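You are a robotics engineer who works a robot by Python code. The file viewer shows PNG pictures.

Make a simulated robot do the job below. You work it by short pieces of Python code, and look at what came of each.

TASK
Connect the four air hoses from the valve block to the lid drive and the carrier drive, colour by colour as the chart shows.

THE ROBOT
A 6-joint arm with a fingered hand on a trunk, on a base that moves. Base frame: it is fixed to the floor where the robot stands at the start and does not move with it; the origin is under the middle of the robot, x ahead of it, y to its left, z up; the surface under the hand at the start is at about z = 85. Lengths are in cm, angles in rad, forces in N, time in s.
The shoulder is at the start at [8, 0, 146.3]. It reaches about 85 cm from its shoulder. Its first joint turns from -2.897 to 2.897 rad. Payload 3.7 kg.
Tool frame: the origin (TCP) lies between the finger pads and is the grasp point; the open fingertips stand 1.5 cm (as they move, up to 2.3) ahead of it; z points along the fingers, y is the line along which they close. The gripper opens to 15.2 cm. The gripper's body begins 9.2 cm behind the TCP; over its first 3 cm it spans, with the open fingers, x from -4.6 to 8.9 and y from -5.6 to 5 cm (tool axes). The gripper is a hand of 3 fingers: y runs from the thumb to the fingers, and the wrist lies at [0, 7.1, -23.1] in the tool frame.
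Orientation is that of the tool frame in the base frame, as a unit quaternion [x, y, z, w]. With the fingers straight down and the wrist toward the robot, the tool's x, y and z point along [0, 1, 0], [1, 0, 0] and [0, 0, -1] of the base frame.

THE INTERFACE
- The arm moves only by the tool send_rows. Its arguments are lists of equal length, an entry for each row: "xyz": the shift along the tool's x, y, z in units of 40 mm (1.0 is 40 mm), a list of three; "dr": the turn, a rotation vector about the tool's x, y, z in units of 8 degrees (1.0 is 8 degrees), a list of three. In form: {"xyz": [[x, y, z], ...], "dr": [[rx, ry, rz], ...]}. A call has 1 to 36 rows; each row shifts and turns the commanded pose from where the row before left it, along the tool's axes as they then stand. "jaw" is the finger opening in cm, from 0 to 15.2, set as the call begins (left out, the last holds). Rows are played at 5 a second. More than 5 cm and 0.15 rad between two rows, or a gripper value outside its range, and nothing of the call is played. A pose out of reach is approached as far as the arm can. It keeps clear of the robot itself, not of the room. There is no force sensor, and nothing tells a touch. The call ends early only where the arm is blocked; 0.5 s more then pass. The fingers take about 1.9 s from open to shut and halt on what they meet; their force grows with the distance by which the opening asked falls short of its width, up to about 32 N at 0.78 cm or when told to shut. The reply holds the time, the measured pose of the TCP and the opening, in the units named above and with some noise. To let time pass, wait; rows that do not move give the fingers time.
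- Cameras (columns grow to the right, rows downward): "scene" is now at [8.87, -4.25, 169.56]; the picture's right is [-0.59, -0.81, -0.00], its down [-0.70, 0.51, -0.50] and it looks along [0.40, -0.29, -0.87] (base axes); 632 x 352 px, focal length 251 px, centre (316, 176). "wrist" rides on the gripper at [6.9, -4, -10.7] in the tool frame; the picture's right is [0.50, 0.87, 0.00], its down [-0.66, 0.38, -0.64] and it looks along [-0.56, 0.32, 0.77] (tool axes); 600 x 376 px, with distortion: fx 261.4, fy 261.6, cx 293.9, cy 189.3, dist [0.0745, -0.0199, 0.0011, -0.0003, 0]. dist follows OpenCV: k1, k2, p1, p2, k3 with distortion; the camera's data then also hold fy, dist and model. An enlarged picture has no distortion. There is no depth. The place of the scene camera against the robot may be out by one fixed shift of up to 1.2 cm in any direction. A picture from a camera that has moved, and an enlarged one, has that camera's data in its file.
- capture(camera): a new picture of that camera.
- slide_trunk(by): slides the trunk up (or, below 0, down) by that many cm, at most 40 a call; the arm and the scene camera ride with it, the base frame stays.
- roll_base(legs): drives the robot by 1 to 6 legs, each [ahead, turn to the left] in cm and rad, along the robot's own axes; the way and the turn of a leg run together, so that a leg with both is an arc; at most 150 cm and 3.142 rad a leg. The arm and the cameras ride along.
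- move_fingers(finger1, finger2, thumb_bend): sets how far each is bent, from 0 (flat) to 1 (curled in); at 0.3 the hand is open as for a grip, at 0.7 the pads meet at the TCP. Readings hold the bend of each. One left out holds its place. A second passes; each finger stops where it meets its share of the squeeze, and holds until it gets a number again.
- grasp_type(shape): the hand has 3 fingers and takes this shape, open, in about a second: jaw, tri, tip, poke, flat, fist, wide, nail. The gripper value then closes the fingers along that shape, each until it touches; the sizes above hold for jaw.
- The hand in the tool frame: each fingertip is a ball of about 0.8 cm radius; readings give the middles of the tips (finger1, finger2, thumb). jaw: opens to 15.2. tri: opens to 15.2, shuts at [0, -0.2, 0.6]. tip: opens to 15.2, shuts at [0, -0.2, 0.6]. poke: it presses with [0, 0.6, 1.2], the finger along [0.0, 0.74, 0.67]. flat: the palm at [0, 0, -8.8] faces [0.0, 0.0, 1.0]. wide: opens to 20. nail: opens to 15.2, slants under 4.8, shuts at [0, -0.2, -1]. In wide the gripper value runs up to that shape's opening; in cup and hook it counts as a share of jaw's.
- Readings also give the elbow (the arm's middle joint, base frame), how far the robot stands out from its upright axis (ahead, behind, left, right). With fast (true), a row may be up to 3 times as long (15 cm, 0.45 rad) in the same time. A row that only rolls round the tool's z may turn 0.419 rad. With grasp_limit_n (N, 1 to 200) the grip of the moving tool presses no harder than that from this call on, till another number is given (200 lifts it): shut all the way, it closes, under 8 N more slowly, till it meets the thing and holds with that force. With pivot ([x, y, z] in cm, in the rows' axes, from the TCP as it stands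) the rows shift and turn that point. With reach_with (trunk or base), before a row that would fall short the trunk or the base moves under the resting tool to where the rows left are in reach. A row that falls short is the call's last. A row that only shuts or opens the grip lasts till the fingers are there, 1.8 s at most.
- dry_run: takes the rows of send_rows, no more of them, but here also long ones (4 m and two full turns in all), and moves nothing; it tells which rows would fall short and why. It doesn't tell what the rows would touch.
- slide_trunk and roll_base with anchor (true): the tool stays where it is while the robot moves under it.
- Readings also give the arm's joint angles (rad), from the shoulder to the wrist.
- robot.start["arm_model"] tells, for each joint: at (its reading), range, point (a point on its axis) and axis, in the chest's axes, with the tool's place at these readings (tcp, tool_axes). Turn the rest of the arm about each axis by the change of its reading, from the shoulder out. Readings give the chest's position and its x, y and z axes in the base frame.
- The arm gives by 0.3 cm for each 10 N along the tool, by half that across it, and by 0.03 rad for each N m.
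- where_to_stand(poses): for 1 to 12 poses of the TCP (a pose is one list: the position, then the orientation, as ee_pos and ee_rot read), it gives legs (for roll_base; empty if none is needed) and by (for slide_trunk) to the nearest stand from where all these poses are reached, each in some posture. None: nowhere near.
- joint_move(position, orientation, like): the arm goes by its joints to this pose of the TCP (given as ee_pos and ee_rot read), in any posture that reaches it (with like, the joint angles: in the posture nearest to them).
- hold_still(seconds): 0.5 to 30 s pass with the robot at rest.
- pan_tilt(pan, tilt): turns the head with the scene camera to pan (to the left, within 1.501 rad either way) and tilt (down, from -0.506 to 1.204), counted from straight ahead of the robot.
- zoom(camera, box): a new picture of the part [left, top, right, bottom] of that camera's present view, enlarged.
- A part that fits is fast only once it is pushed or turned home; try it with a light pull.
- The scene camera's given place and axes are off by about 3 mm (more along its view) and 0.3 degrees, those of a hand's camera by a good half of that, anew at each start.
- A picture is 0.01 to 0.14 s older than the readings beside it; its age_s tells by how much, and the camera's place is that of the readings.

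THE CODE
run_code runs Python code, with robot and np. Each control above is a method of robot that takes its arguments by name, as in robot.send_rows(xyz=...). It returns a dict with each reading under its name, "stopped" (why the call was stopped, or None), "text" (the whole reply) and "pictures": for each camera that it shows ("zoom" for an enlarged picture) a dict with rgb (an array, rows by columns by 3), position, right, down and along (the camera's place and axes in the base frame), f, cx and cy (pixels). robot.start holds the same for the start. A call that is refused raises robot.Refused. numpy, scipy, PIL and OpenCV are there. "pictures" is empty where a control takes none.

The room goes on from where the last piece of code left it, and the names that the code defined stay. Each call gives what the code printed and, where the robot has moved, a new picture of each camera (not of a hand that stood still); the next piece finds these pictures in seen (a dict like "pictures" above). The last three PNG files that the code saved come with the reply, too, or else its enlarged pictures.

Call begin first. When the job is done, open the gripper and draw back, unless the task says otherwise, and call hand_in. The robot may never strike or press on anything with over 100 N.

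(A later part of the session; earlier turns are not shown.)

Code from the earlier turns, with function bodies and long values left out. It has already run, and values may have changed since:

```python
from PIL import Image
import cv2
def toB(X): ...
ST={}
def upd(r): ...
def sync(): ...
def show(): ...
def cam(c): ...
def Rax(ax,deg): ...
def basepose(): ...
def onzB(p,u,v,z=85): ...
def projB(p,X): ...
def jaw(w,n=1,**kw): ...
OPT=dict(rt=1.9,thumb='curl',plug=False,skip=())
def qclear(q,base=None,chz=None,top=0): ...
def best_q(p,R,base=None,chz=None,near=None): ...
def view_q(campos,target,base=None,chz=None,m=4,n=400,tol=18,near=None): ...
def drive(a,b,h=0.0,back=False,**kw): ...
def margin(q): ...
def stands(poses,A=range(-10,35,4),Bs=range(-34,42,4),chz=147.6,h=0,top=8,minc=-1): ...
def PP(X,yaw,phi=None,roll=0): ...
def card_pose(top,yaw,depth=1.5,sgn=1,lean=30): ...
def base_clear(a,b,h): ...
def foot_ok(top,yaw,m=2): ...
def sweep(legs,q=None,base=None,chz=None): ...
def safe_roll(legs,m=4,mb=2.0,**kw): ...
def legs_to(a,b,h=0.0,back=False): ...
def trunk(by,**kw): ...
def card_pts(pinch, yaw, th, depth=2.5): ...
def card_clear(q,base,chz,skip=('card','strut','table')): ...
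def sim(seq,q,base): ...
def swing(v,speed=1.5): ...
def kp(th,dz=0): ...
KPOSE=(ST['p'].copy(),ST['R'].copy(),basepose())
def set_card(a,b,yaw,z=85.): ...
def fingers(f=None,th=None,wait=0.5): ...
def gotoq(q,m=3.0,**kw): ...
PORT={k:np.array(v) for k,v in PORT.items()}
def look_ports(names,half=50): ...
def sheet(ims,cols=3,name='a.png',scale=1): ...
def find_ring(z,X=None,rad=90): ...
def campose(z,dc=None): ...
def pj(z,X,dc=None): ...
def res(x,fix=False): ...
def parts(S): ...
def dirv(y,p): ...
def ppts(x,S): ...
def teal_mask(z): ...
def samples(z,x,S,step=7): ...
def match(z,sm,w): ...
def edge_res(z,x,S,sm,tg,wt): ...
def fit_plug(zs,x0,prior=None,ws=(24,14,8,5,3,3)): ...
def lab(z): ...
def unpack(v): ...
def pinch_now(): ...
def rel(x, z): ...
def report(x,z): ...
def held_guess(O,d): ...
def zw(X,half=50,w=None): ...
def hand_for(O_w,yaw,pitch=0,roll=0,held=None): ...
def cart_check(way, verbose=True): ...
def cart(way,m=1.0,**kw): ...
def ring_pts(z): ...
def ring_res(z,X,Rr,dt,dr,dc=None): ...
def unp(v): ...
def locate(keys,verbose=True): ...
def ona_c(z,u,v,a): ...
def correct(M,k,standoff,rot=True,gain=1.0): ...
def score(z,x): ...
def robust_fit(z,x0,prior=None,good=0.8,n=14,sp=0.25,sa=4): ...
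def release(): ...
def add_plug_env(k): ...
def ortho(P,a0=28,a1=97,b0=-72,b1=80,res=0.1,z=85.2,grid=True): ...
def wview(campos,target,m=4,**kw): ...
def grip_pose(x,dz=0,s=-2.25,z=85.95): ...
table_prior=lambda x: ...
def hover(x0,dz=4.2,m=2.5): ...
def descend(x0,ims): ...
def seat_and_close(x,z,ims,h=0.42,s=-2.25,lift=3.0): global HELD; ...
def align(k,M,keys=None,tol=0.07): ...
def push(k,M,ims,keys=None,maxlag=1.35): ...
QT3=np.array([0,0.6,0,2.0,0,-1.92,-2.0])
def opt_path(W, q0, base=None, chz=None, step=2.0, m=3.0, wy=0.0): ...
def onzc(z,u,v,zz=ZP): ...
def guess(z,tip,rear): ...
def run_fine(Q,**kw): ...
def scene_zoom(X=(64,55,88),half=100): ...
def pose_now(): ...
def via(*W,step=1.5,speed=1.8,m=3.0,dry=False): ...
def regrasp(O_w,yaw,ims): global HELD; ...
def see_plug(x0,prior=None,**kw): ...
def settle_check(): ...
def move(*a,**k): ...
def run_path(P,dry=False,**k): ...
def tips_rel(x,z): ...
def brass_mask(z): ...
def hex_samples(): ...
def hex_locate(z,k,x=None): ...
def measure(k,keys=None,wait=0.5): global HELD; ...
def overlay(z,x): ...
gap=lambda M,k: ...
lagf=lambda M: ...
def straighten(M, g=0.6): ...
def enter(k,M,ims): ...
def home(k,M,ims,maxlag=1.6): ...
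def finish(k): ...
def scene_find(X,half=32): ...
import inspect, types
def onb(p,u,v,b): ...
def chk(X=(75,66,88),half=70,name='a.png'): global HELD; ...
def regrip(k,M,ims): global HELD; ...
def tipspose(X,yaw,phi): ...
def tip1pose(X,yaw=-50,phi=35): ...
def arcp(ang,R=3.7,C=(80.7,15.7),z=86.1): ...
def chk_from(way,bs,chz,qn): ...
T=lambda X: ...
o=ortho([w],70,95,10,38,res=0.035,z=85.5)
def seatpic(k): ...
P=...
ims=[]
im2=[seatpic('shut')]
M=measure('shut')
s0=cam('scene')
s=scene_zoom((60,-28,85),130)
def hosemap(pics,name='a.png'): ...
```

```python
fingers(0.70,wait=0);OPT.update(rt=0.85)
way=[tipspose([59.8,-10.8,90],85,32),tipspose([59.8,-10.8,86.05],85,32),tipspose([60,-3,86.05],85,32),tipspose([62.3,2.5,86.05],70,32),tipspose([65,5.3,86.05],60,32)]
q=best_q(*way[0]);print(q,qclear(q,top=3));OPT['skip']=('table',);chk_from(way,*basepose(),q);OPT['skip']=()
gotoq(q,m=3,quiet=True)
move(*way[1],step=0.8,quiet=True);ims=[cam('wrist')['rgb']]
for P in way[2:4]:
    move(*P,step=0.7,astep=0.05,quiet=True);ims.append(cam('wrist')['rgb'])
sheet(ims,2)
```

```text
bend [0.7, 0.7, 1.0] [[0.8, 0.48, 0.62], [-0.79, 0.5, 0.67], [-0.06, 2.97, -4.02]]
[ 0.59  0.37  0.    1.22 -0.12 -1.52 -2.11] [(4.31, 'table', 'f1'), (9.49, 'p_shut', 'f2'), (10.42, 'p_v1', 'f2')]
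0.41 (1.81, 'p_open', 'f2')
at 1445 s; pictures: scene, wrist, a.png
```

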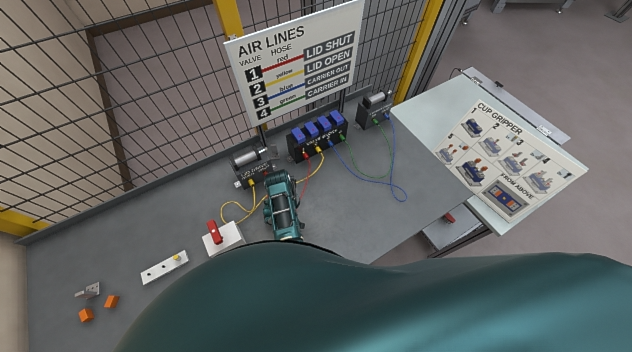

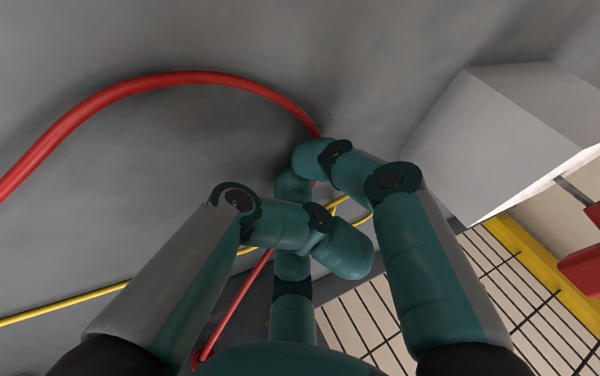

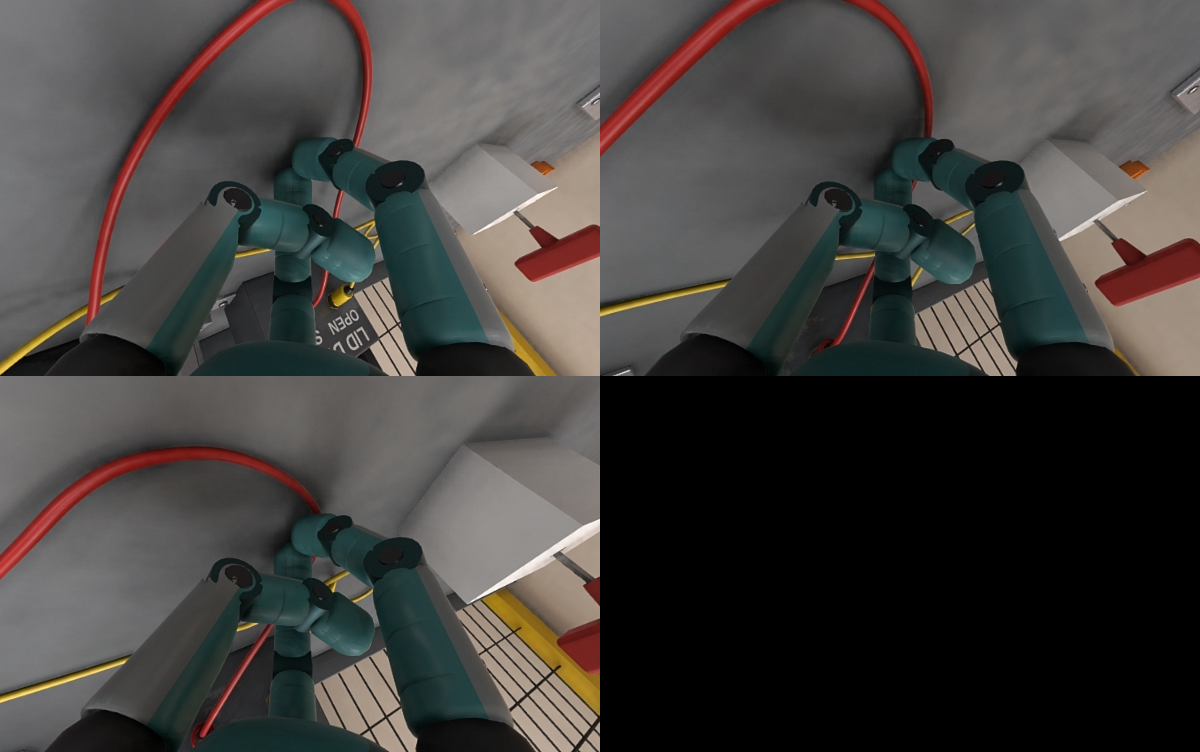

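```python
move(*way[4],step=0.7,astep=0.05,quiet=True)
move(ST['cp']+[-0.3,-0.9,0.15],step=0.5,quiet=True)
cart([(ST['cp']+[-0.5,-1,5],ST['cR'])],m=-1,quiet=True)
QS=[-0.75,0.5,0,2.0,0,-1.92,-1.0]
gotoq(QS,m=3,quiet=True)
s0=cam('scene');s=scene_zoom((62,-15,85),130);hosemap([s0,s])
```

```text
path ok: margin 0.22 (1.76, 'table', 'f1') end q [ 0.22  0.2   0.    1.51 -0.14 -1.75 -1.33] 5 rows
at 1454 s; pictures: scene, wrist, a.png
```

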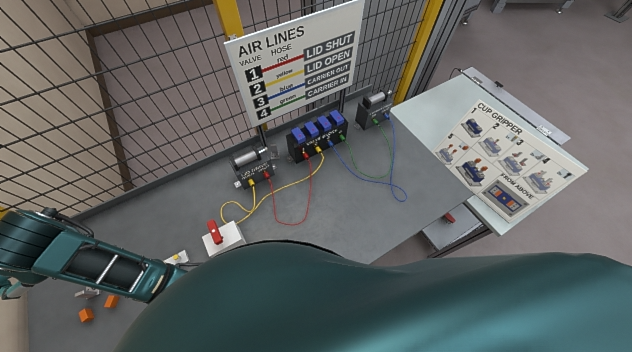

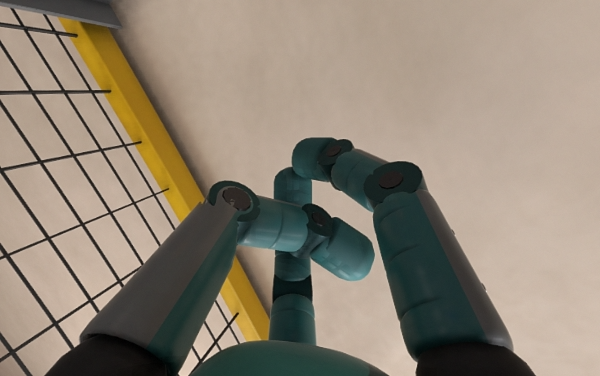

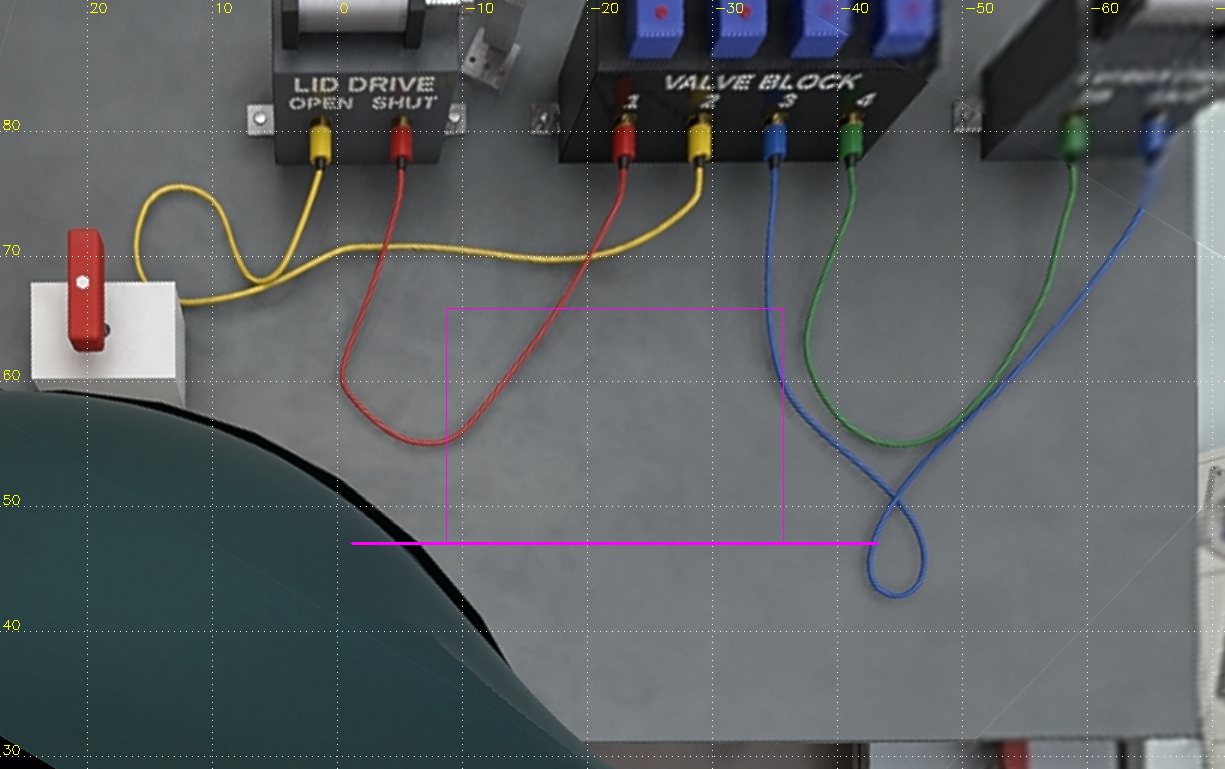

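```python
gotoq(QT3,m=5,quiet=True)
safe_roll([[-8,0]])
L=legs_to(8.6,-30.7,-0.848);print(L);safe_roll(L)
(a,b,h),_=basepose();t=np.arctan2(-36.5-b,13.7-a);print(t-h)
safe_roll([[0,t-h],[np.hypot(-36.5-b,13.7-a),0]])
gotoq([-1.0,0.5,0,2.0,0,-1.92,-1.0],m=5,quiet=True)
upd(robot.pan_tilt(pan=-0.1,tilt=0.95))
s0=cam('scene');s=scene_zoom((38,-88,86),110);Image.fromarray(s['rgb']).resize((1264,704),Image.LANCZOS).save('a.png')
```

```text
sweep ((18.09, 'chart', 'palm'), 21.8, array([ 9.29,  7.28, -0.04]))
t 1460.2 p [ 66.65  13.37 122.12] cmd [ 66.65  13.37 122.12] rot err deg 0.0 open 3.93 q [ 0.01  0.6   0.    2.01  0.01 -1.94 -2.01] base [9.27 7.51] -0.04 chestz 147.25 stopped None
chest ((np.float64(9.186938103225726), np.float64(7.186561645703686), np.float64(-0.03819712503258399)), np.float64(147.25)) stands out [59.7, 26.8, 30.4, 30.4]
[[0, np.float64(-1.5480899491176414)], [np.float64(37.89110779154819), 0], [0, np.float64(0.7382870741502252)]]
sweep ((21.04, 'keyh', 'f1'), 9.9, array([  8.6 , -30.7 ,  -0.85]))
t 1469.0 p [ 52.7  -67.98 122.27] cmd [ 52.7  -67.98 122.27] rot err deg 0.0 open 3.97 q [ 0.01  0.6   0.    2.01  0.01 -1.94 -2.01] base [  8.59 -30.33] -0.846 chestz 147.23 stopped None
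chest ((np.float64(8.677548421517315), np.float64(-30.68535568300003), np.float64(-0.8494041717683858)), np.float64(147.23)) stands out [59.7, 26.8, 30.4, 30.4]
-0.0089642959468621
sweep ((27.74, 'card', 'th'), 3.4, array([ 13.7 , -36.5 ,  -0.86]))
t 1471.0 p [ 57.64 -74.33 122.15] cmd [ 57.64 -74.33 122.15] rot err deg 0.0 open 3.96 q [ 0.01  0.6   0.    2.01  0.01 -1.94 -2.01] base [ 13.9  -36.17] -0.856 chestz 147.31 stopped None
chest ((np.float64(13.935880222973678), np.float64(-36.42102884887975), np.float64(-0.8567145725047194)), np.float64(147.31)) stands out [59.9, 26.8, 30.4, 30.4]
at 1477 s; pictures: scene, wrist, a.png
```

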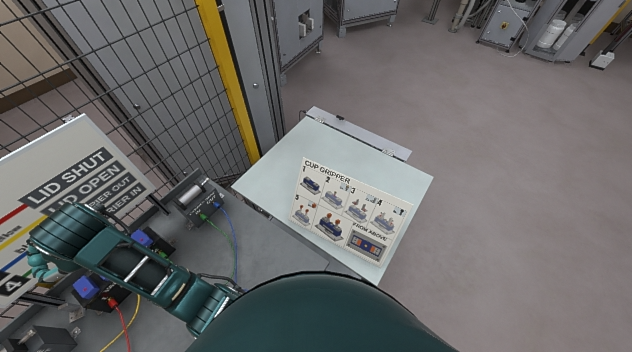

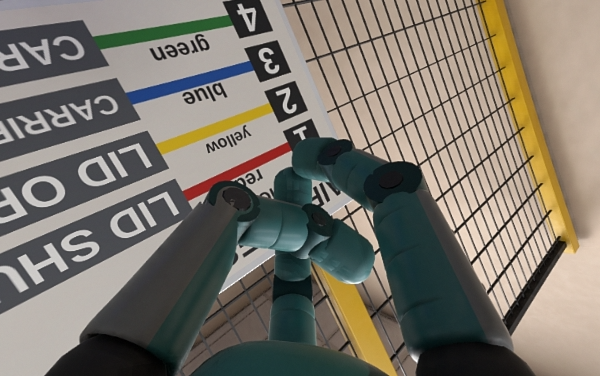

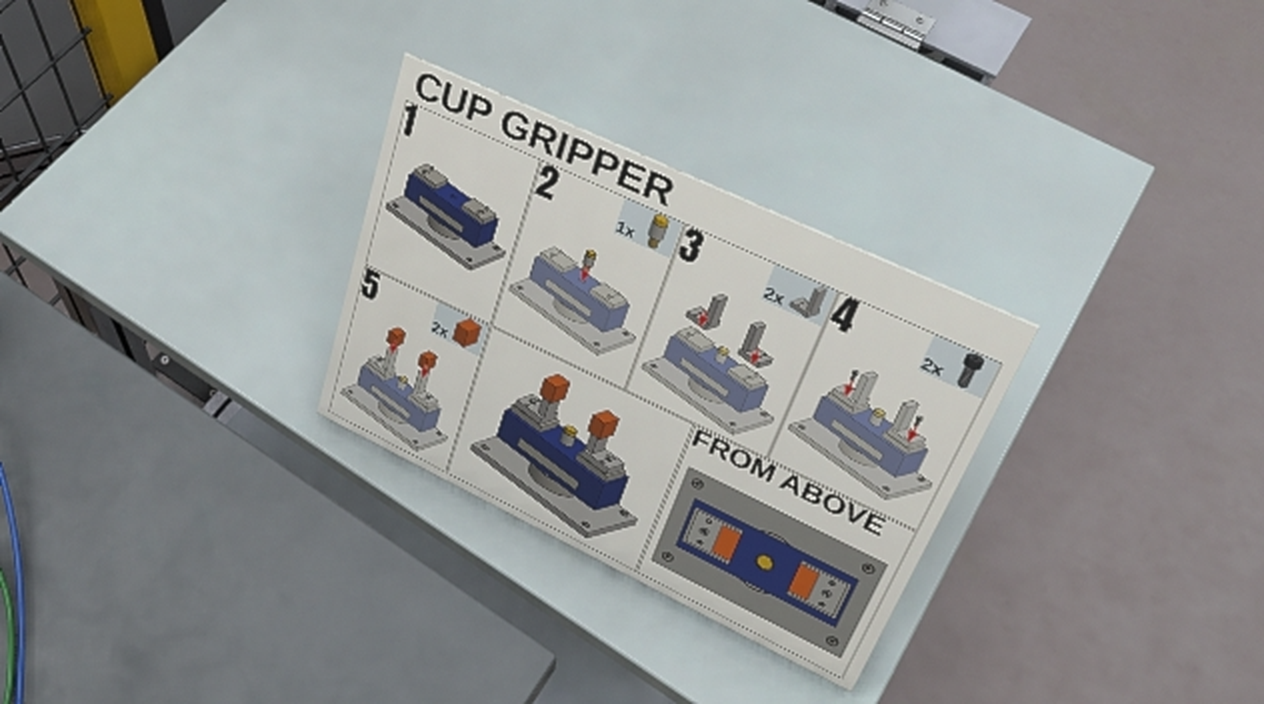

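```python
SC=s
way=[tipspose([50.5,-38,90],-90,34),tipspose([50.5,-38,86.05],-90,34),tipspose([51,-47,86.05],-90,34),tipspose([54,-57,86.05],-80,34)]
q=best_q(*way[0]);print(q,qclear(q,top=3));OPT['skip']=('table',);chk_from(way,*basepose(),q);OPT['skip']=()
gotoq(q,m=3,quiet=True)
ims=[]
for P in way[1:]:
    move(*P,step=0.8,astep=0.05,quiet=True);ims.append(cam('wrist')['rgb'])
move(ST['cp']+[0,0.9,0.15],step=0.5,quiet=True)
cart([(ST['cp']+[0,1,4.5],ST['cR'])],m=-1,quiet=True);ims.append(cam('wrist')['rgb'])
sheet(ims,2)
```

```text
[-1.22  0.12  0.    1.58  0.1  -1.65  1.94] [(4.31, 'table', 'f1'), (12.64, 'p_v2', 'cam'), (13.3, 'p_v3', 'cam')]
0.34 (10.45, 'p_v4', 'cam')
path ok: margin 0.22 (2.01, 'table', 'f1') end q [-0.7   0.13  0.    1.59  0.1  -1.75  1.26] 4 rows
at 1493 s; pictures: scene, wrist, a.png
```

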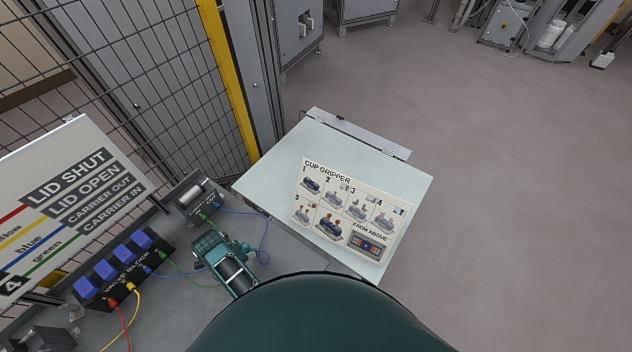

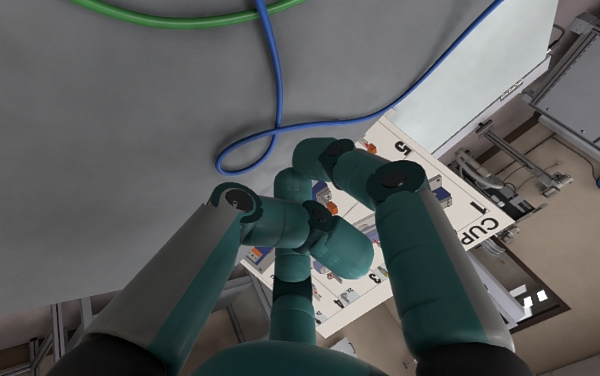

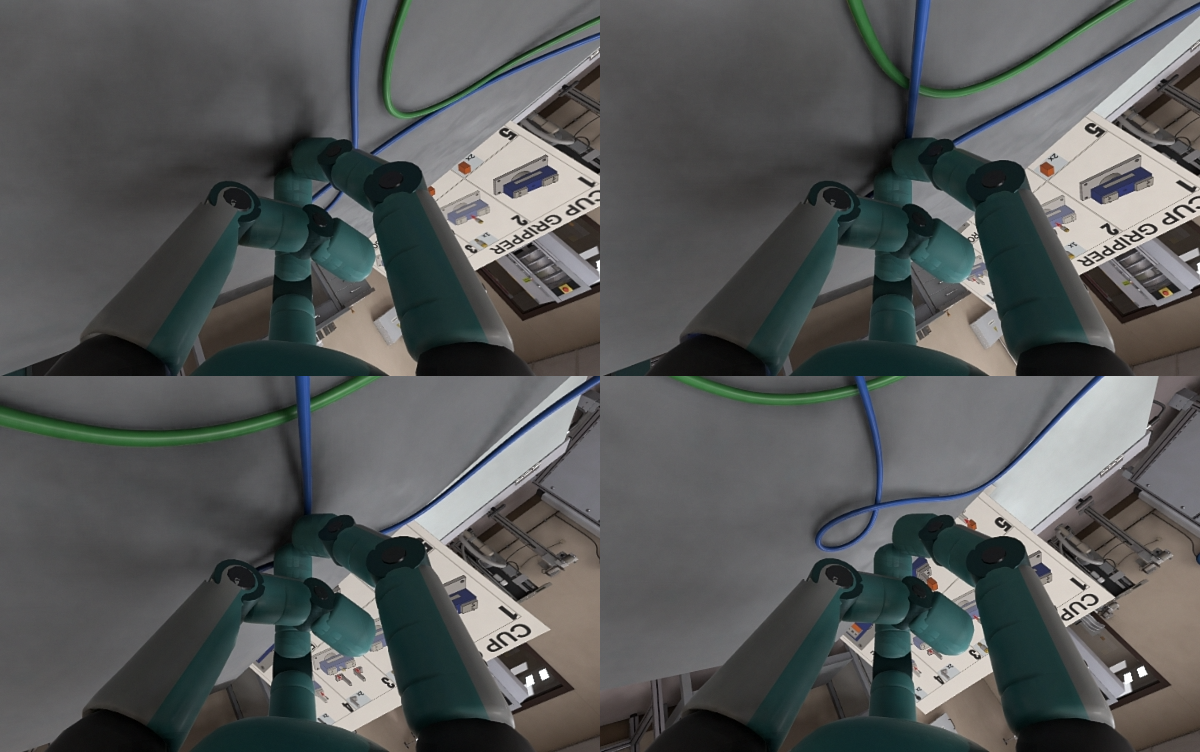

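```python
fingers(0.615,wait=0);OPT.update(rt=2.6)
ims=[]
def inspect_ports(keys):
    w=cam('wrist')
    for k in keys:
        z=zw(PORT[k]-[1.2,0,0],50 if np.linalg.norm(toB(w['position'])-PORT[k])<22 else 30,w)
        x,med,fr=robust_fit(z,np.r_[PORT[k],0,0]);print(k,'collar-port',(x[:3]-PORT[k]).round(2),'fit %.2f'%fr)
        im=(255*(z['rgb']/255.)**0.7).astype(np.uint8);cv2.putText(im,k,(8,30),0,1,(255,255,255),2);ims.append(im)
for keys,cp,tg in [(['cin','cout'],(68,-54,103),(76,-57,90)),(['v1','v2','v3','v4'],(67,-29,104),(76,-29,90)),(['open','shut'],(64,-12,107),(76,-1,90))]:
    try:
        w=wview(cp,tg,m=3.5,tol=12);inspect_ports(keys)
    except AssertionError as e: print(keys,e)
sheet(ims,3)
```

```text
bend [0.61, 0.61, 1.0] [[2.21, 1.26, 0.64], [-2.18, 1.22, 0.59], [0.01, 2.97, -4.0]]
['cin', 'cout'] no view
['v1', 'v2', 'v3', 'v4'] no view
open collar-port [-0.09  0.1   0.19] fit 0.84
shut collar-port [-0.06  0.12  0.16] fit 0.84
at 1500 s; pictures: scene, wrist, a.png
```

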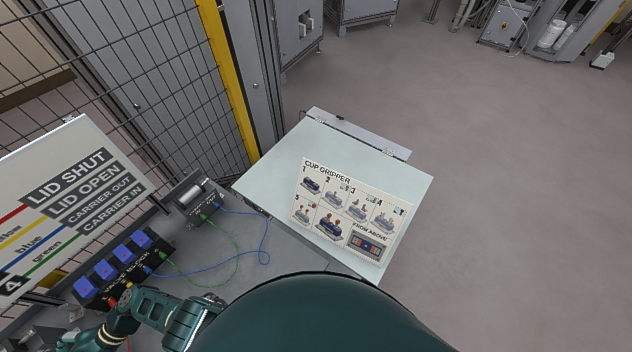

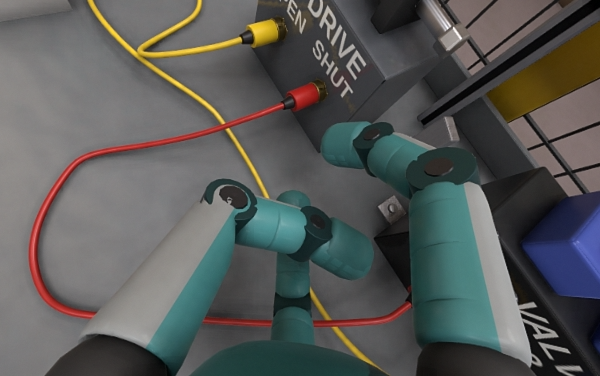

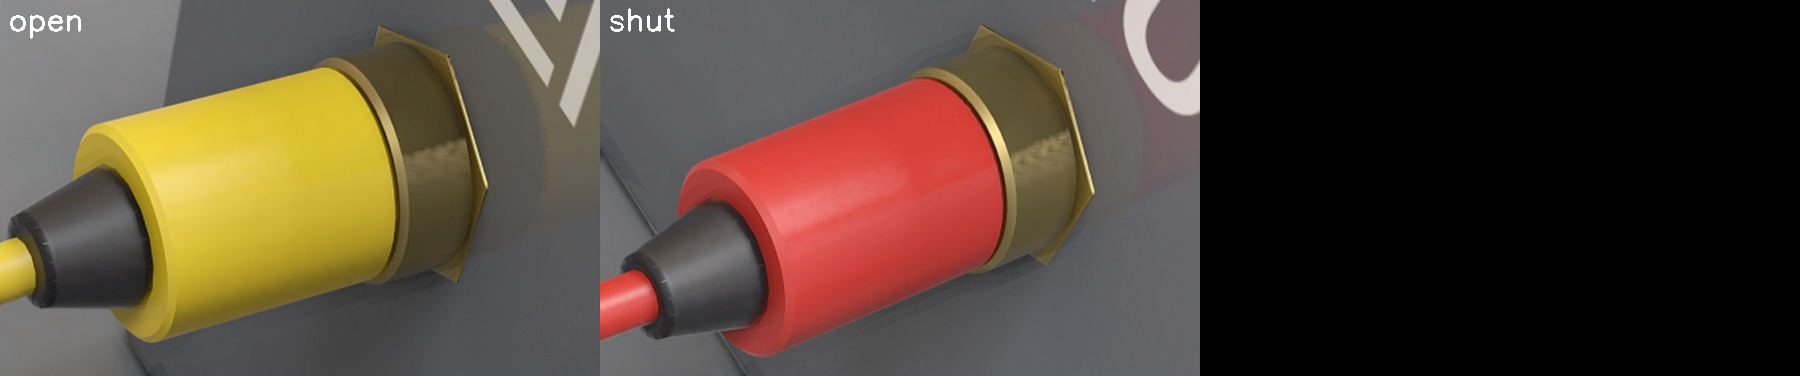

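```python
ims=[]
for keys,cp,tg in [(['v1','v2'],(64,-34,107),(76,-23,90)),(['v3','v4'],(64,-45,107),(76,-35,90)),(['cin','cout'],(64,-68,107),(76,-57,90))]:
    try:
        w=wview(cp,tg,m=3.5,tol=20,n=900);inspect_ports(keys)
    except AssertionError as e: print(keys,e)
if ims: sheet(ims,3)
```

```text
v1 collar-port [-0.01  0.08  0.25] fit 0.86
v2 collar-port [-0.07  0.04  0.36] fit 0.88
v3 collar-port [-0.05  0.08  0.19] fit 0.87
v4 collar-port [0.   0.15 0.19] fit 0.95
cin collar-port [0.26 0.23 0.12] fit 0.97
cout collar-port [0.16 0.2  0.15] fit 0.95
at 1511 s; pictures: scene, wrist, a.png
```

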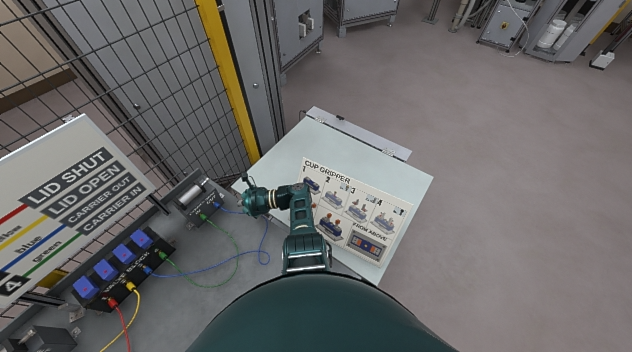

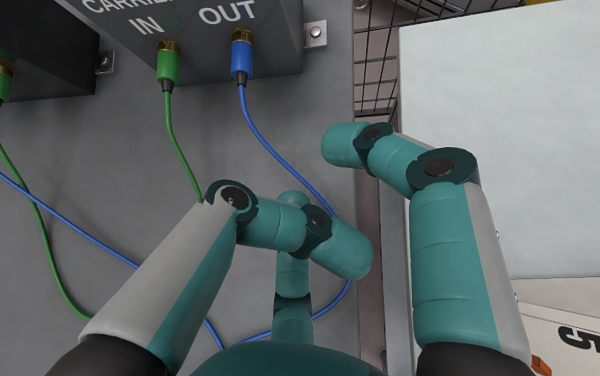

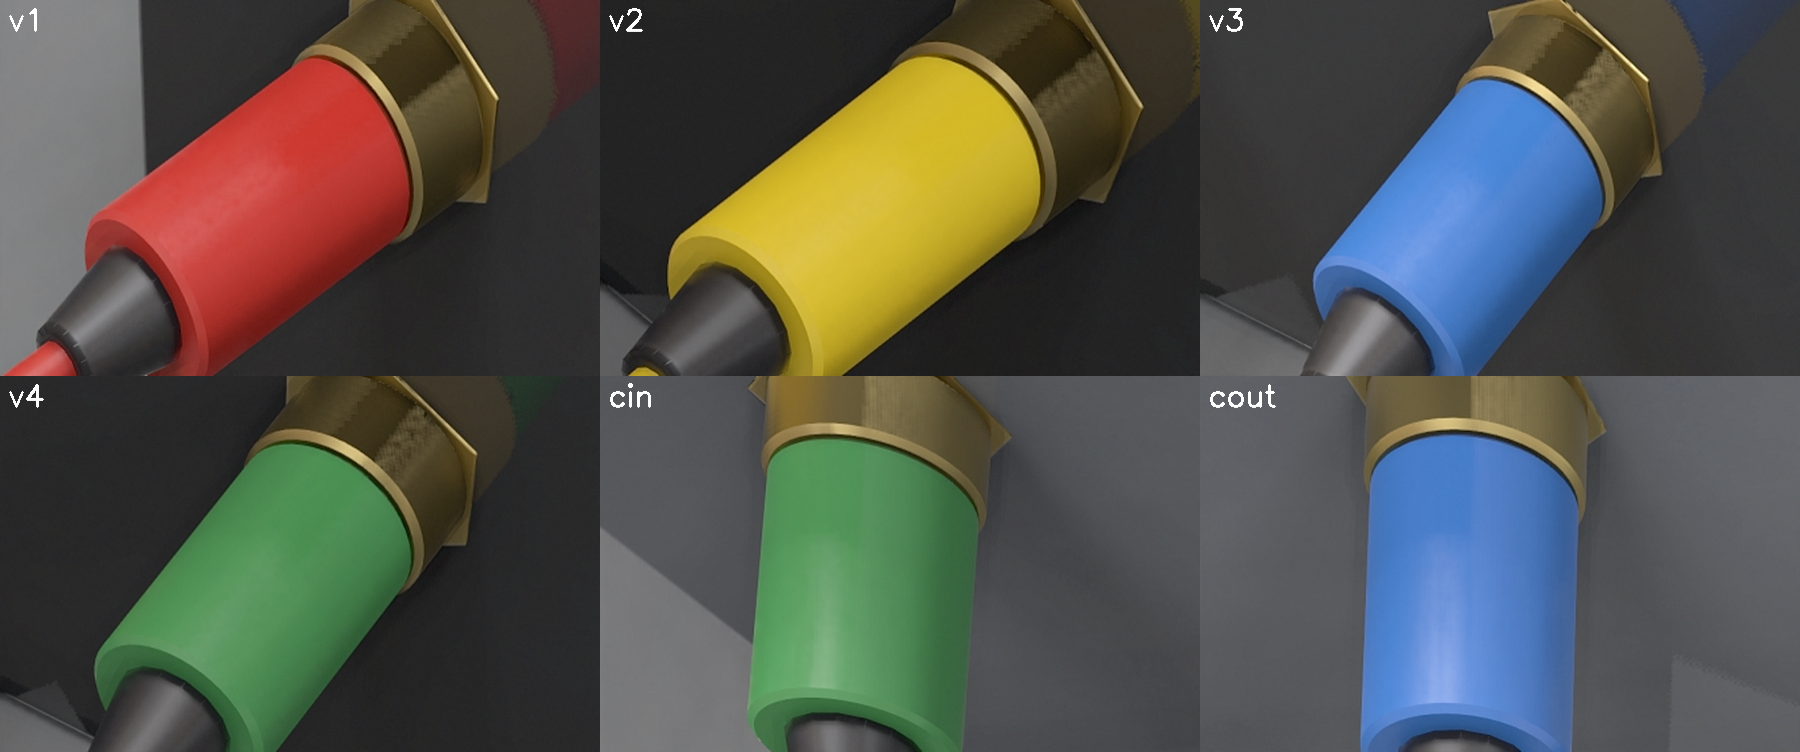

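```python
TL,TR=onzc(SC,405/2,53/2,98.25),onzc(SC,1039/2,326/2,98.25);BL,BR=onzc(SC,318/2,413/2,72.3),onzc(SC,850/2,690/2,72.3)
print(TL,TR,np.linalg.norm(TL-TR),BL,BR,np.linalg.norm(BL-BR))
top=(TL+TR)/2;v=TL-TR;cyaw=np.degrees(np.arctan2(v[1],v[0]))-90;print(top,cyaw,(BL+BR)/2)
bs,chz=basepose();OPT['skip']=('card','strut')
for c in (136,134,132,130):
    print(c,[best_q(*card_pose(top,cyaw,d),base=bs,chz=c,near=np.array([0.3,0.7,0,0.7,0,-1.7,-2.7])) for d in (2.0,-2.5)])
Pg=card_pose(top,cyaw,2.0)
for r_ in (47,50,53):
  for zz in (114.5,116,111):
    sh=np.array([bs[0]+8*np.cos(bs[2]),bs[1]+8*np.sin(bs[2])]);u=(Pg[0][:2]-sh)/np.linalg.norm(Pg[0][:2]-sh)
    print(r_,zz,best_q(np.r_[sh+u*r_,zz],Pg[1],base=bs,chz=147.5,near=np.array([0.3,0.7,0,0.7,0,-1.7,-2.7])))
OPT['skip']=()
```

```text
[ 59.42 -92.29  98.25] [ 17.23 -97.11  98.25] 42.45858442103576 [ 57.48 -77.12  72.3 ] [ 15.6  -81.92  72.3 ] 42.15556105049542
[ 38.32 -94.7   98.25] -83.49123575068927 [ 36.54 -79.52  72.3 ]
136 [None, None]
134 [None, None]
132 [None, None]
130 [None, None]
47 114.5 [ 0.38  0.85  0.    1.25 -0.04 -1.94 -2.94]
47 116 [ 0.38  0.87  0.    1.27 -0.04 -1.97 -2.94]
47 111 [ 0.38  0.81  0.    1.2  -0.04 -1.84 -2.93]
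50 114.5 [ 0.38  0.96  0.    1.03 -0.04 -1.81 -2.93]
50 116 [ 0.38  0.97  0.    1.05 -0.04 -1.85 -2.93]
50 111 [ 0.38  0.92  0.    0.97 -0.04 -1.72 -2.93]
53 114.5 [ 0.38  1.1   0.    0.71 -0.04 -1.64 -2.92]
53 116 [ 0.38  1.11  0.    0.74 -0.04 -1.68 -2.93]
53 111 [ 0.38  1.09  0.    0.6  -0.04 -1.52 -2.92]
at 1511 s; pictures: none, as the robot has not moved
```

```python
top=np.array([38.25,-94.5,98.25]);set_card(36.55,-79.6,cyaw,72.1)
bs=(9,-42,-0.55);near=np.array([0.5,0.7,0,0.7,0,-1.7,-2.7]);OPT['skip']=('card','strut')
print(base_clear(*bs))
for c in (138,136,134,132): print(c,[best_q(*card_pose(top,cyaw,d),base=bs,chz=c,near=near) for d in (2.0,-3)])
OPT['skip']=()
gotoq(QT3,m=5,quiet=True)
safe_roll([[-10,0]])
L=legs_to(2.2,-37.8,-0.55);print(L);safe_roll(L)
(a,b,h),_=basepose();t=np.arctan2(-42-b,9-a);print(t,h)
```

```text
2.8087247074720154
138 [array([ 0.61,  1.04,  0.  ,  0.53, -0.05, -1.4 , -2.84]), None]
136 [array([ 0.61,  1.02,  0.  ,  0.64, -0.05, -1.5 , -2.84]), None]
134 [array([ 0.61,  1.02,  0.  ,  0.72, -0.05, -1.57, -2.85]), None]
132 [array([ 0.61,  1.03,  0.  ,  0.78, -0.05, -1.64, -2.85]), array([ 0.62,  1.23,  0.  ,  0.5 , -0.05, -1.56, -2.86])]
sweep ((28.75, 'card', 'th'), 5.2, array([  7.11, -28.7 ,  -0.86]))
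t 1521.3 p [ 51.25 -66.31 121.83] cmd [ 51.25 -66.31 121.83] rot err deg 0.0 open 3.81 q [-0.01  0.59  0.    2.02 -0.   -1.92 -2.  ] base [  7.42 -28.54] -0.855 chestz 147.19 stopped None
chest ((np.float64(7.30107666694009), np.float64(-28.903271086564978), np.float64(-0.8559108395222343)), np.float64(147.19)) stands out [59.6, 26.8, 30.4, 30.4]
[[0, np.float64(-1.2354904654964358)], [np.float64(10.255377541619385), 0], [0, np.float64(1.5414013050186703)]]
sweep ((21.56, 'card', 'f1'), 2.9, array([  2.2 , -37.8 ,  -0.55]))
t 1529.6 p [ 55.17 -61.09 121.88] cmd [ 55.17 -61.09 121.88] rot err deg 0.0 open 3.81 q [-0.    0.59  0.    2.02 -0.   -1.92 -2.  ] base [  2.18 -37.58] -0.568 chestz 147.26 stopped None
chest ((np.float64(2.2480902015331954), np.float64(-37.63781330584669), np.float64(-0.5669818639667035)), np.float64(147.26)) stands out [59.5, 26.8, 30.4, 30.4]
-0.5736054605265543 -0.5669818639667035
at 1530 s; pictures: scene, wrist
```

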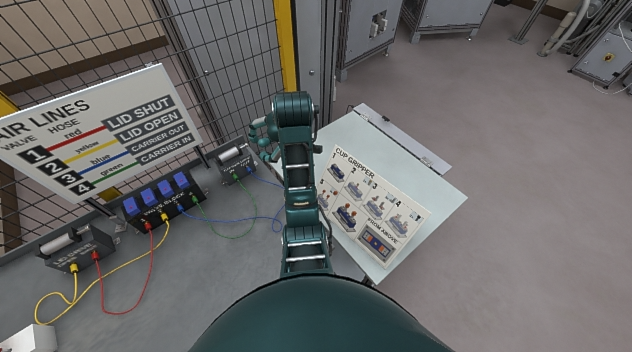

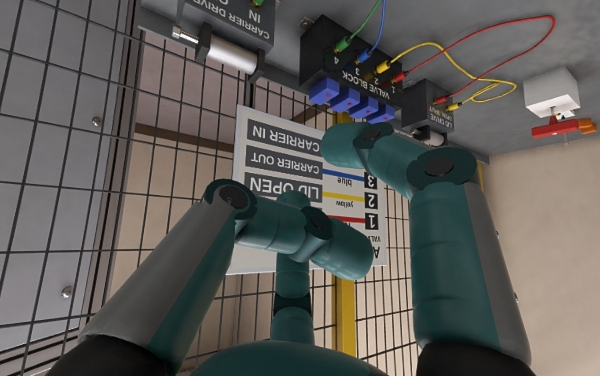

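```python
safe_roll([[8.2,0]])
bs,chz=basepose()
upd(robot.grasp_type(shape='jaw'));jaw(7.0);print(ST['r']['fingertips'])
OPT.update(rt=4.3,thumb='open',plug=False)
Ph=card_pose(top,cyaw,-2.0);Ph=(Ph[0]+[0,1.0,2.5],Ph[1])
qh=best_q(*Ph,base=bs,chz=132,near=near);print(Ph[0],qh,qclear(qh,bs,132,top=3),qclear(qh,bs,chz,top=2))
gotoq(qh,m=5,quiet=True)
trunk(137-basepose()[1])
upd(robot.pan_tilt(pan=-0.6,tilt=0.95))
```

```text
sweep ((26.22, 'carcyl', 'f2'), 2.7, array([  9.17, -42.04,  -0.57]))
t 1531.3 p [ 62.33 -65.46 121.67] cmd [ 62.33 -65.46 121.67] rot err deg 0.0 open 3.81 q [-0.    0.59  0.    2.02 -0.   -1.92 -2.  ] base [  9.09 -42.31] -0.564 chestz 147.3 stopped None
chest ((np.float64(9.359978210511134), np.float64(-42.24639757303286), np.float64(-0.5655508805932596)), np.float64(147.3)) stands out [59.7, 26.8, 30.4, 30.4]
[[3.49, 1.99, 0.54], [-3.48, 1.98, 0.64], [-0.08, -4.21, 0.62]]
[ 38.34 -94.32 102.58] [ 0.6   1.11  0.    0.82 -0.05 -1.77 -2.86] [(2.46, 'card', 'th'), (11.24, 'strut', 'th'), (26.56, 'side', 'th')] [(16.1, 'card', 'th'), (24.85, 'strut', 'th')]
t 1539.3 p [ 37.84 -94.35 107.57] cmd [ 37.84 -94.35 107.57] rot err deg 0.0 open 6.95 q [ 0.61  1.11  0.    0.83 -0.05 -1.77 -2.87] base [  9.07 -42.3 ] -0.564 chestz 136.88 stopped None
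at 1541 s; pictures: scene, wrist
```

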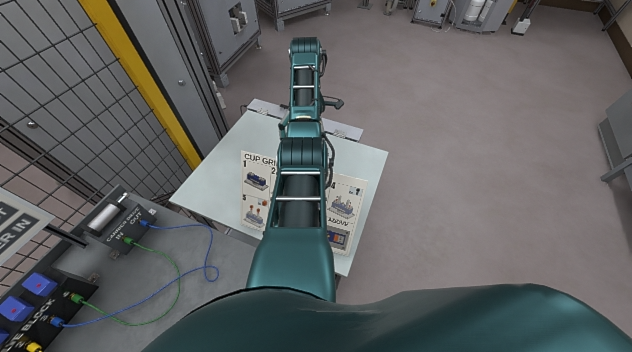

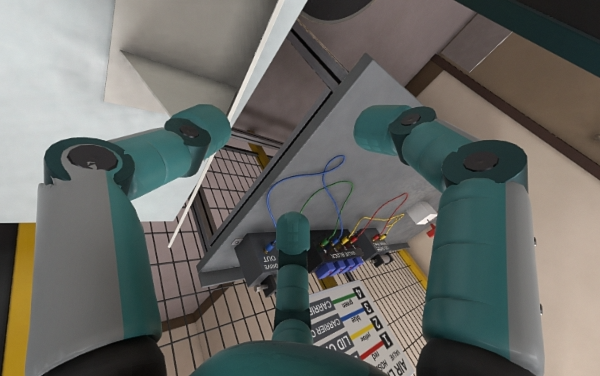

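```python
w=seen['wrist'];Image.fromarray(w['rgb']).resize((1200,752),Image.LANCZOS).save('a.png')
for uv in [(169,246),(186,212),(230,115),(287,0),(280,0),(293,0)]: print(uv,onzB(w,*uv,98.25))
print('foot',onzB(w,104,102,72.4),onzB(w,122,0,72.4))
s=scene_zoom((38,-90,90),90)
print(projB(w,TL),projB(w,top))
```

```text
(169, 246) [ 58.99 -91.36  98.25]
(186, 212) [ 52.74 -91.94  98.25]
(230, 115) [ 40.74 -93.31  98.25]
(287, 0) [ 32.49 -93.82  98.25]
(280, 0) [ 32.73 -94.21  98.25]
(293, 0) [ 32.29 -93.48  98.25]
foot [ 59.44 -95.45  72.4 ] [ 44.89 -96.46  72.4 ]
[158.67 248.83] [231.66  80.68]
at 1541 s; pictures: a.png
```

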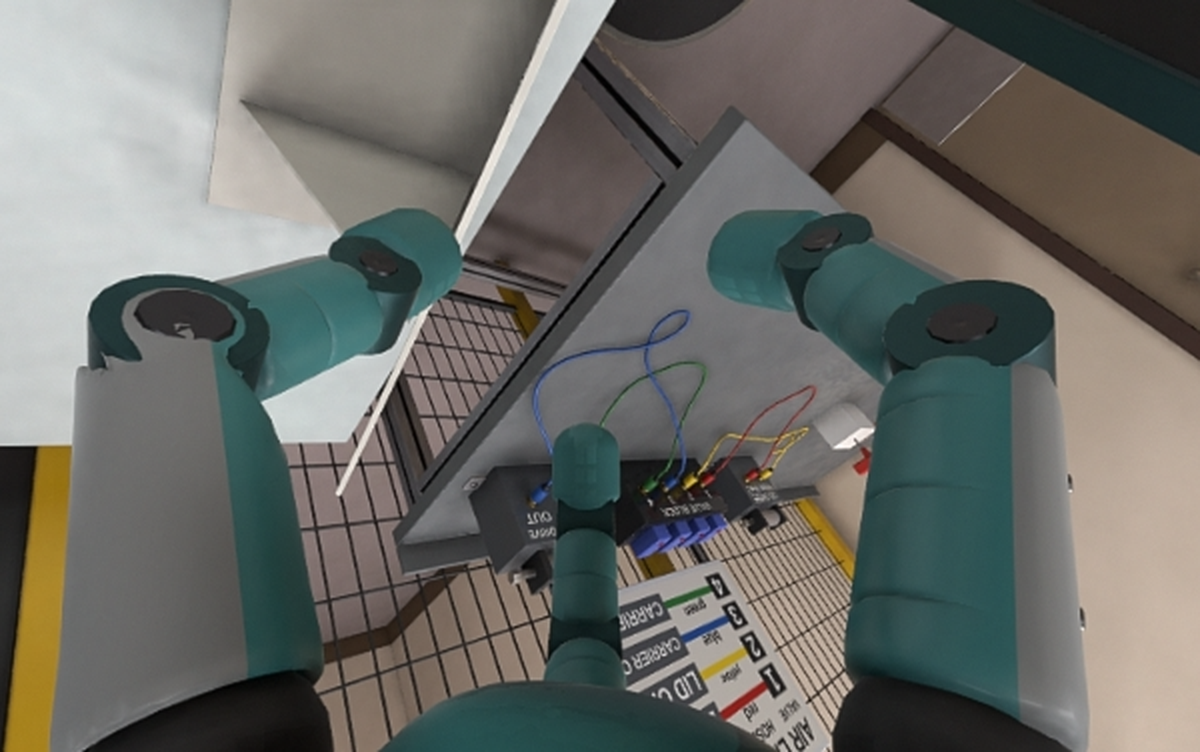

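```python
top=np.array([38.1,-93.55,98.25]);cyaw=-83.8
trunk(132.5-basepose()[1])
OPT['skip']=('card','strut')
cart([card_pose(top,cyaw,-2.0)],quiet=True);jaw(5.0)
ims=[cam('wrist')['rgb']]
move(*card_pose(top,cyaw,2.0),step=0.8,quiet=True);ims.append(cam('wrist')['rgb']);show();sheet(ims,2)
```

```text
t 1541.8 p [ 37.84 -94.35 103.24] cmd [ 37.84 -94.35 103.24] rot err deg 0.0 open 6.95 q [ 0.61  1.11  0.    0.84 -0.05 -1.77 -2.87] base [  9.07 -42.3 ] -0.564 chestz 132.42 stopped None
path ok: margin 0.10 (24.06, 'side', 'th') end q [ 0.6   1.1   0.    0.74 -0.05 -1.67 -2.86] 3 rows
t 1545.6 p [ 38.03 -92.21  96.47] cmd [ 37.97 -92.38  96.62] rot err deg 0.44 open 5.02 q [ 0.59  0.96  0.    0.89 -0.05 -1.69 -2.85] base [  9.07 -42.3 ] -0.564 chestz 132.43 stopped None
at 1546 s; pictures: scene, wrist, a.png
```

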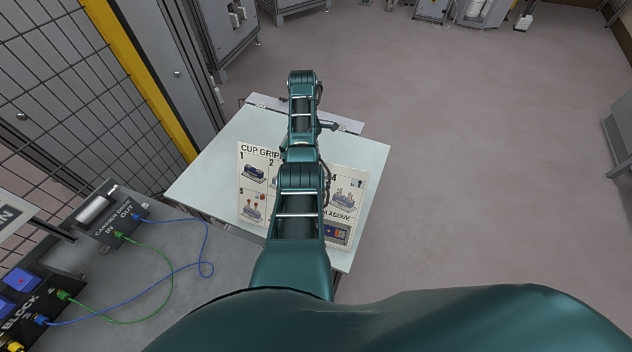

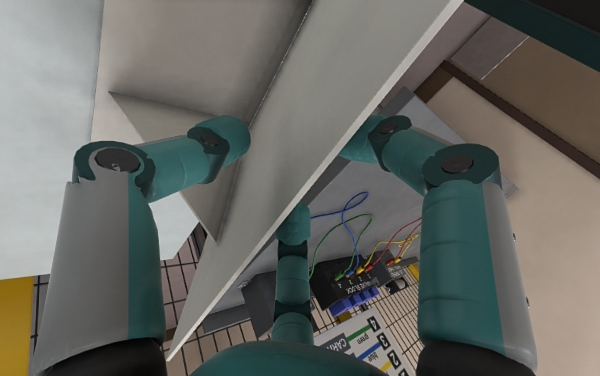

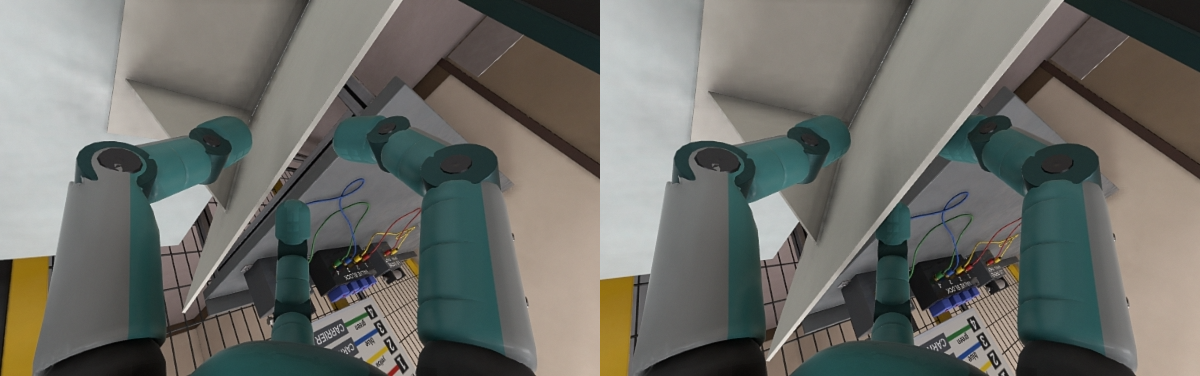

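```python
jaw(0,n=2,grasp_limit_n=7);jaw(0,n=3,grasp_limit_n=200);print(ST['r']['fingertips'],ST['r'].get('opening'));show()
dk=dirv(np.radians(cyaw),0);p0=ST['cp'].copy()
arc=lambda th:(lambda v,v0:dk*(v[0]-v0[0])+[0,0,v[2]-v0[2]])(Rax('y',-th)@np.array([13.6,0,23.75]),np.array([13.6,0,23.75]))
for th in (4,8,12): move(p0+arc(th),step=0.8,quiet=True)
move(ST['cp']+[0,0,3],step=0.7,quiet=True)
upd(robot.hold_still(seconds=1));show()
```

```text
[[0.46, 0.23, 0.56], [-0.55, 0.29, 0.25], [0.03, -0.98, 0.64]] 0.55
t 1549.2 p [ 38.03 -92.33  96.5 ] cmd [ 37.97 -92.38  96.62] rot err deg 0.43 open 0.55 q [ 0.59  0.96  0.    0.89 -0.05 -1.69 -2.85] base [  9.07 -42.3 ] -0.564 chestz 132.43 stopped None
t 1554.6 p [ 37.71 -87.25 100.8 ] cmd [ 37.41 -87.18 101.93] rot err deg 0.34 open 0.62 q [ 0.56  0.84  0.    1.33 -0.06 -2.01 -2.84] base [  9.07 -42.3 ] -0.564 chestz 132.43 stopped None
at 1555 s; pictures: scene, wrist
```

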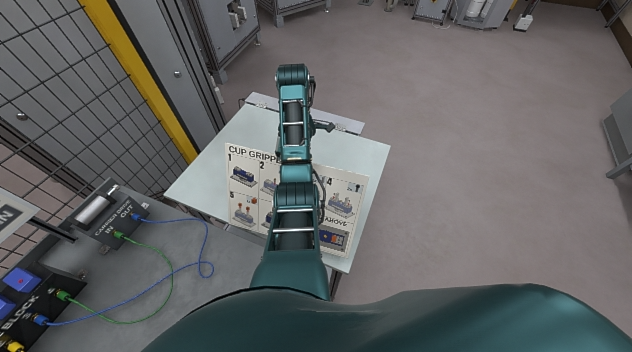

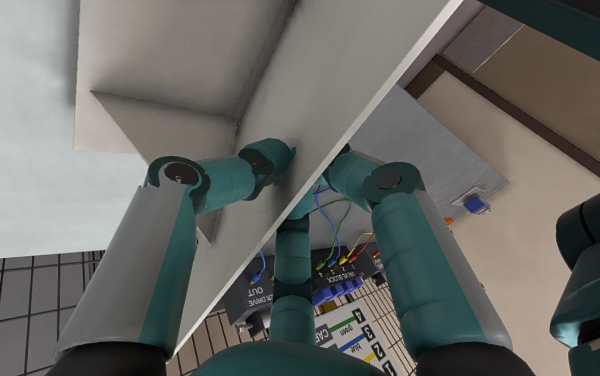

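```python
sync();trunk(147.6-basepose()[1])
bs,chz=basepose();sh=np.array([bs[0]+8*np.cos(bs[2]),bs[1]+8*np.sin(bs[2]),0]);u=ST['cp']-sh;u[2]=0;r_=np.linalg.norm(u);u/=r_;print(r_)
move(sh+u*46.9+[0,0,114.7],step=0.6)
upd(robot.hold_still(seconds=1));s=scene_zoom(ST['cp']+[0,4,-14],150);Image.fromarray(s['rgb']).resize((1264,704),Image.LANCZOS).save('a.png')
```

```text
t 1557.1 p [ 37.54 -87.2  115.78] cmd [ 37.54 -87.2  115.78] rot err deg 0.0 open 0.61 q [ 0.56  0.84  0.    1.33 -0.06 -2.01 -2.84] base [  9.07 -42.3 ] -0.564 chestz 147.58 stopped None
46.15345130765388
t 1558.1 p [ 38.06 -87.9  114.92] cmd [ 37.89 -87.86 114.7 ] rot err deg 0.28 open 0.61 q [ 0.56  0.85  0.    1.27 -0.06 -1.96 -2.83] base [  9.07 -42.3 ] -0.564 chestz 147.58 stopped None
at 1559 s; pictures: scene, wrist, a.png
```

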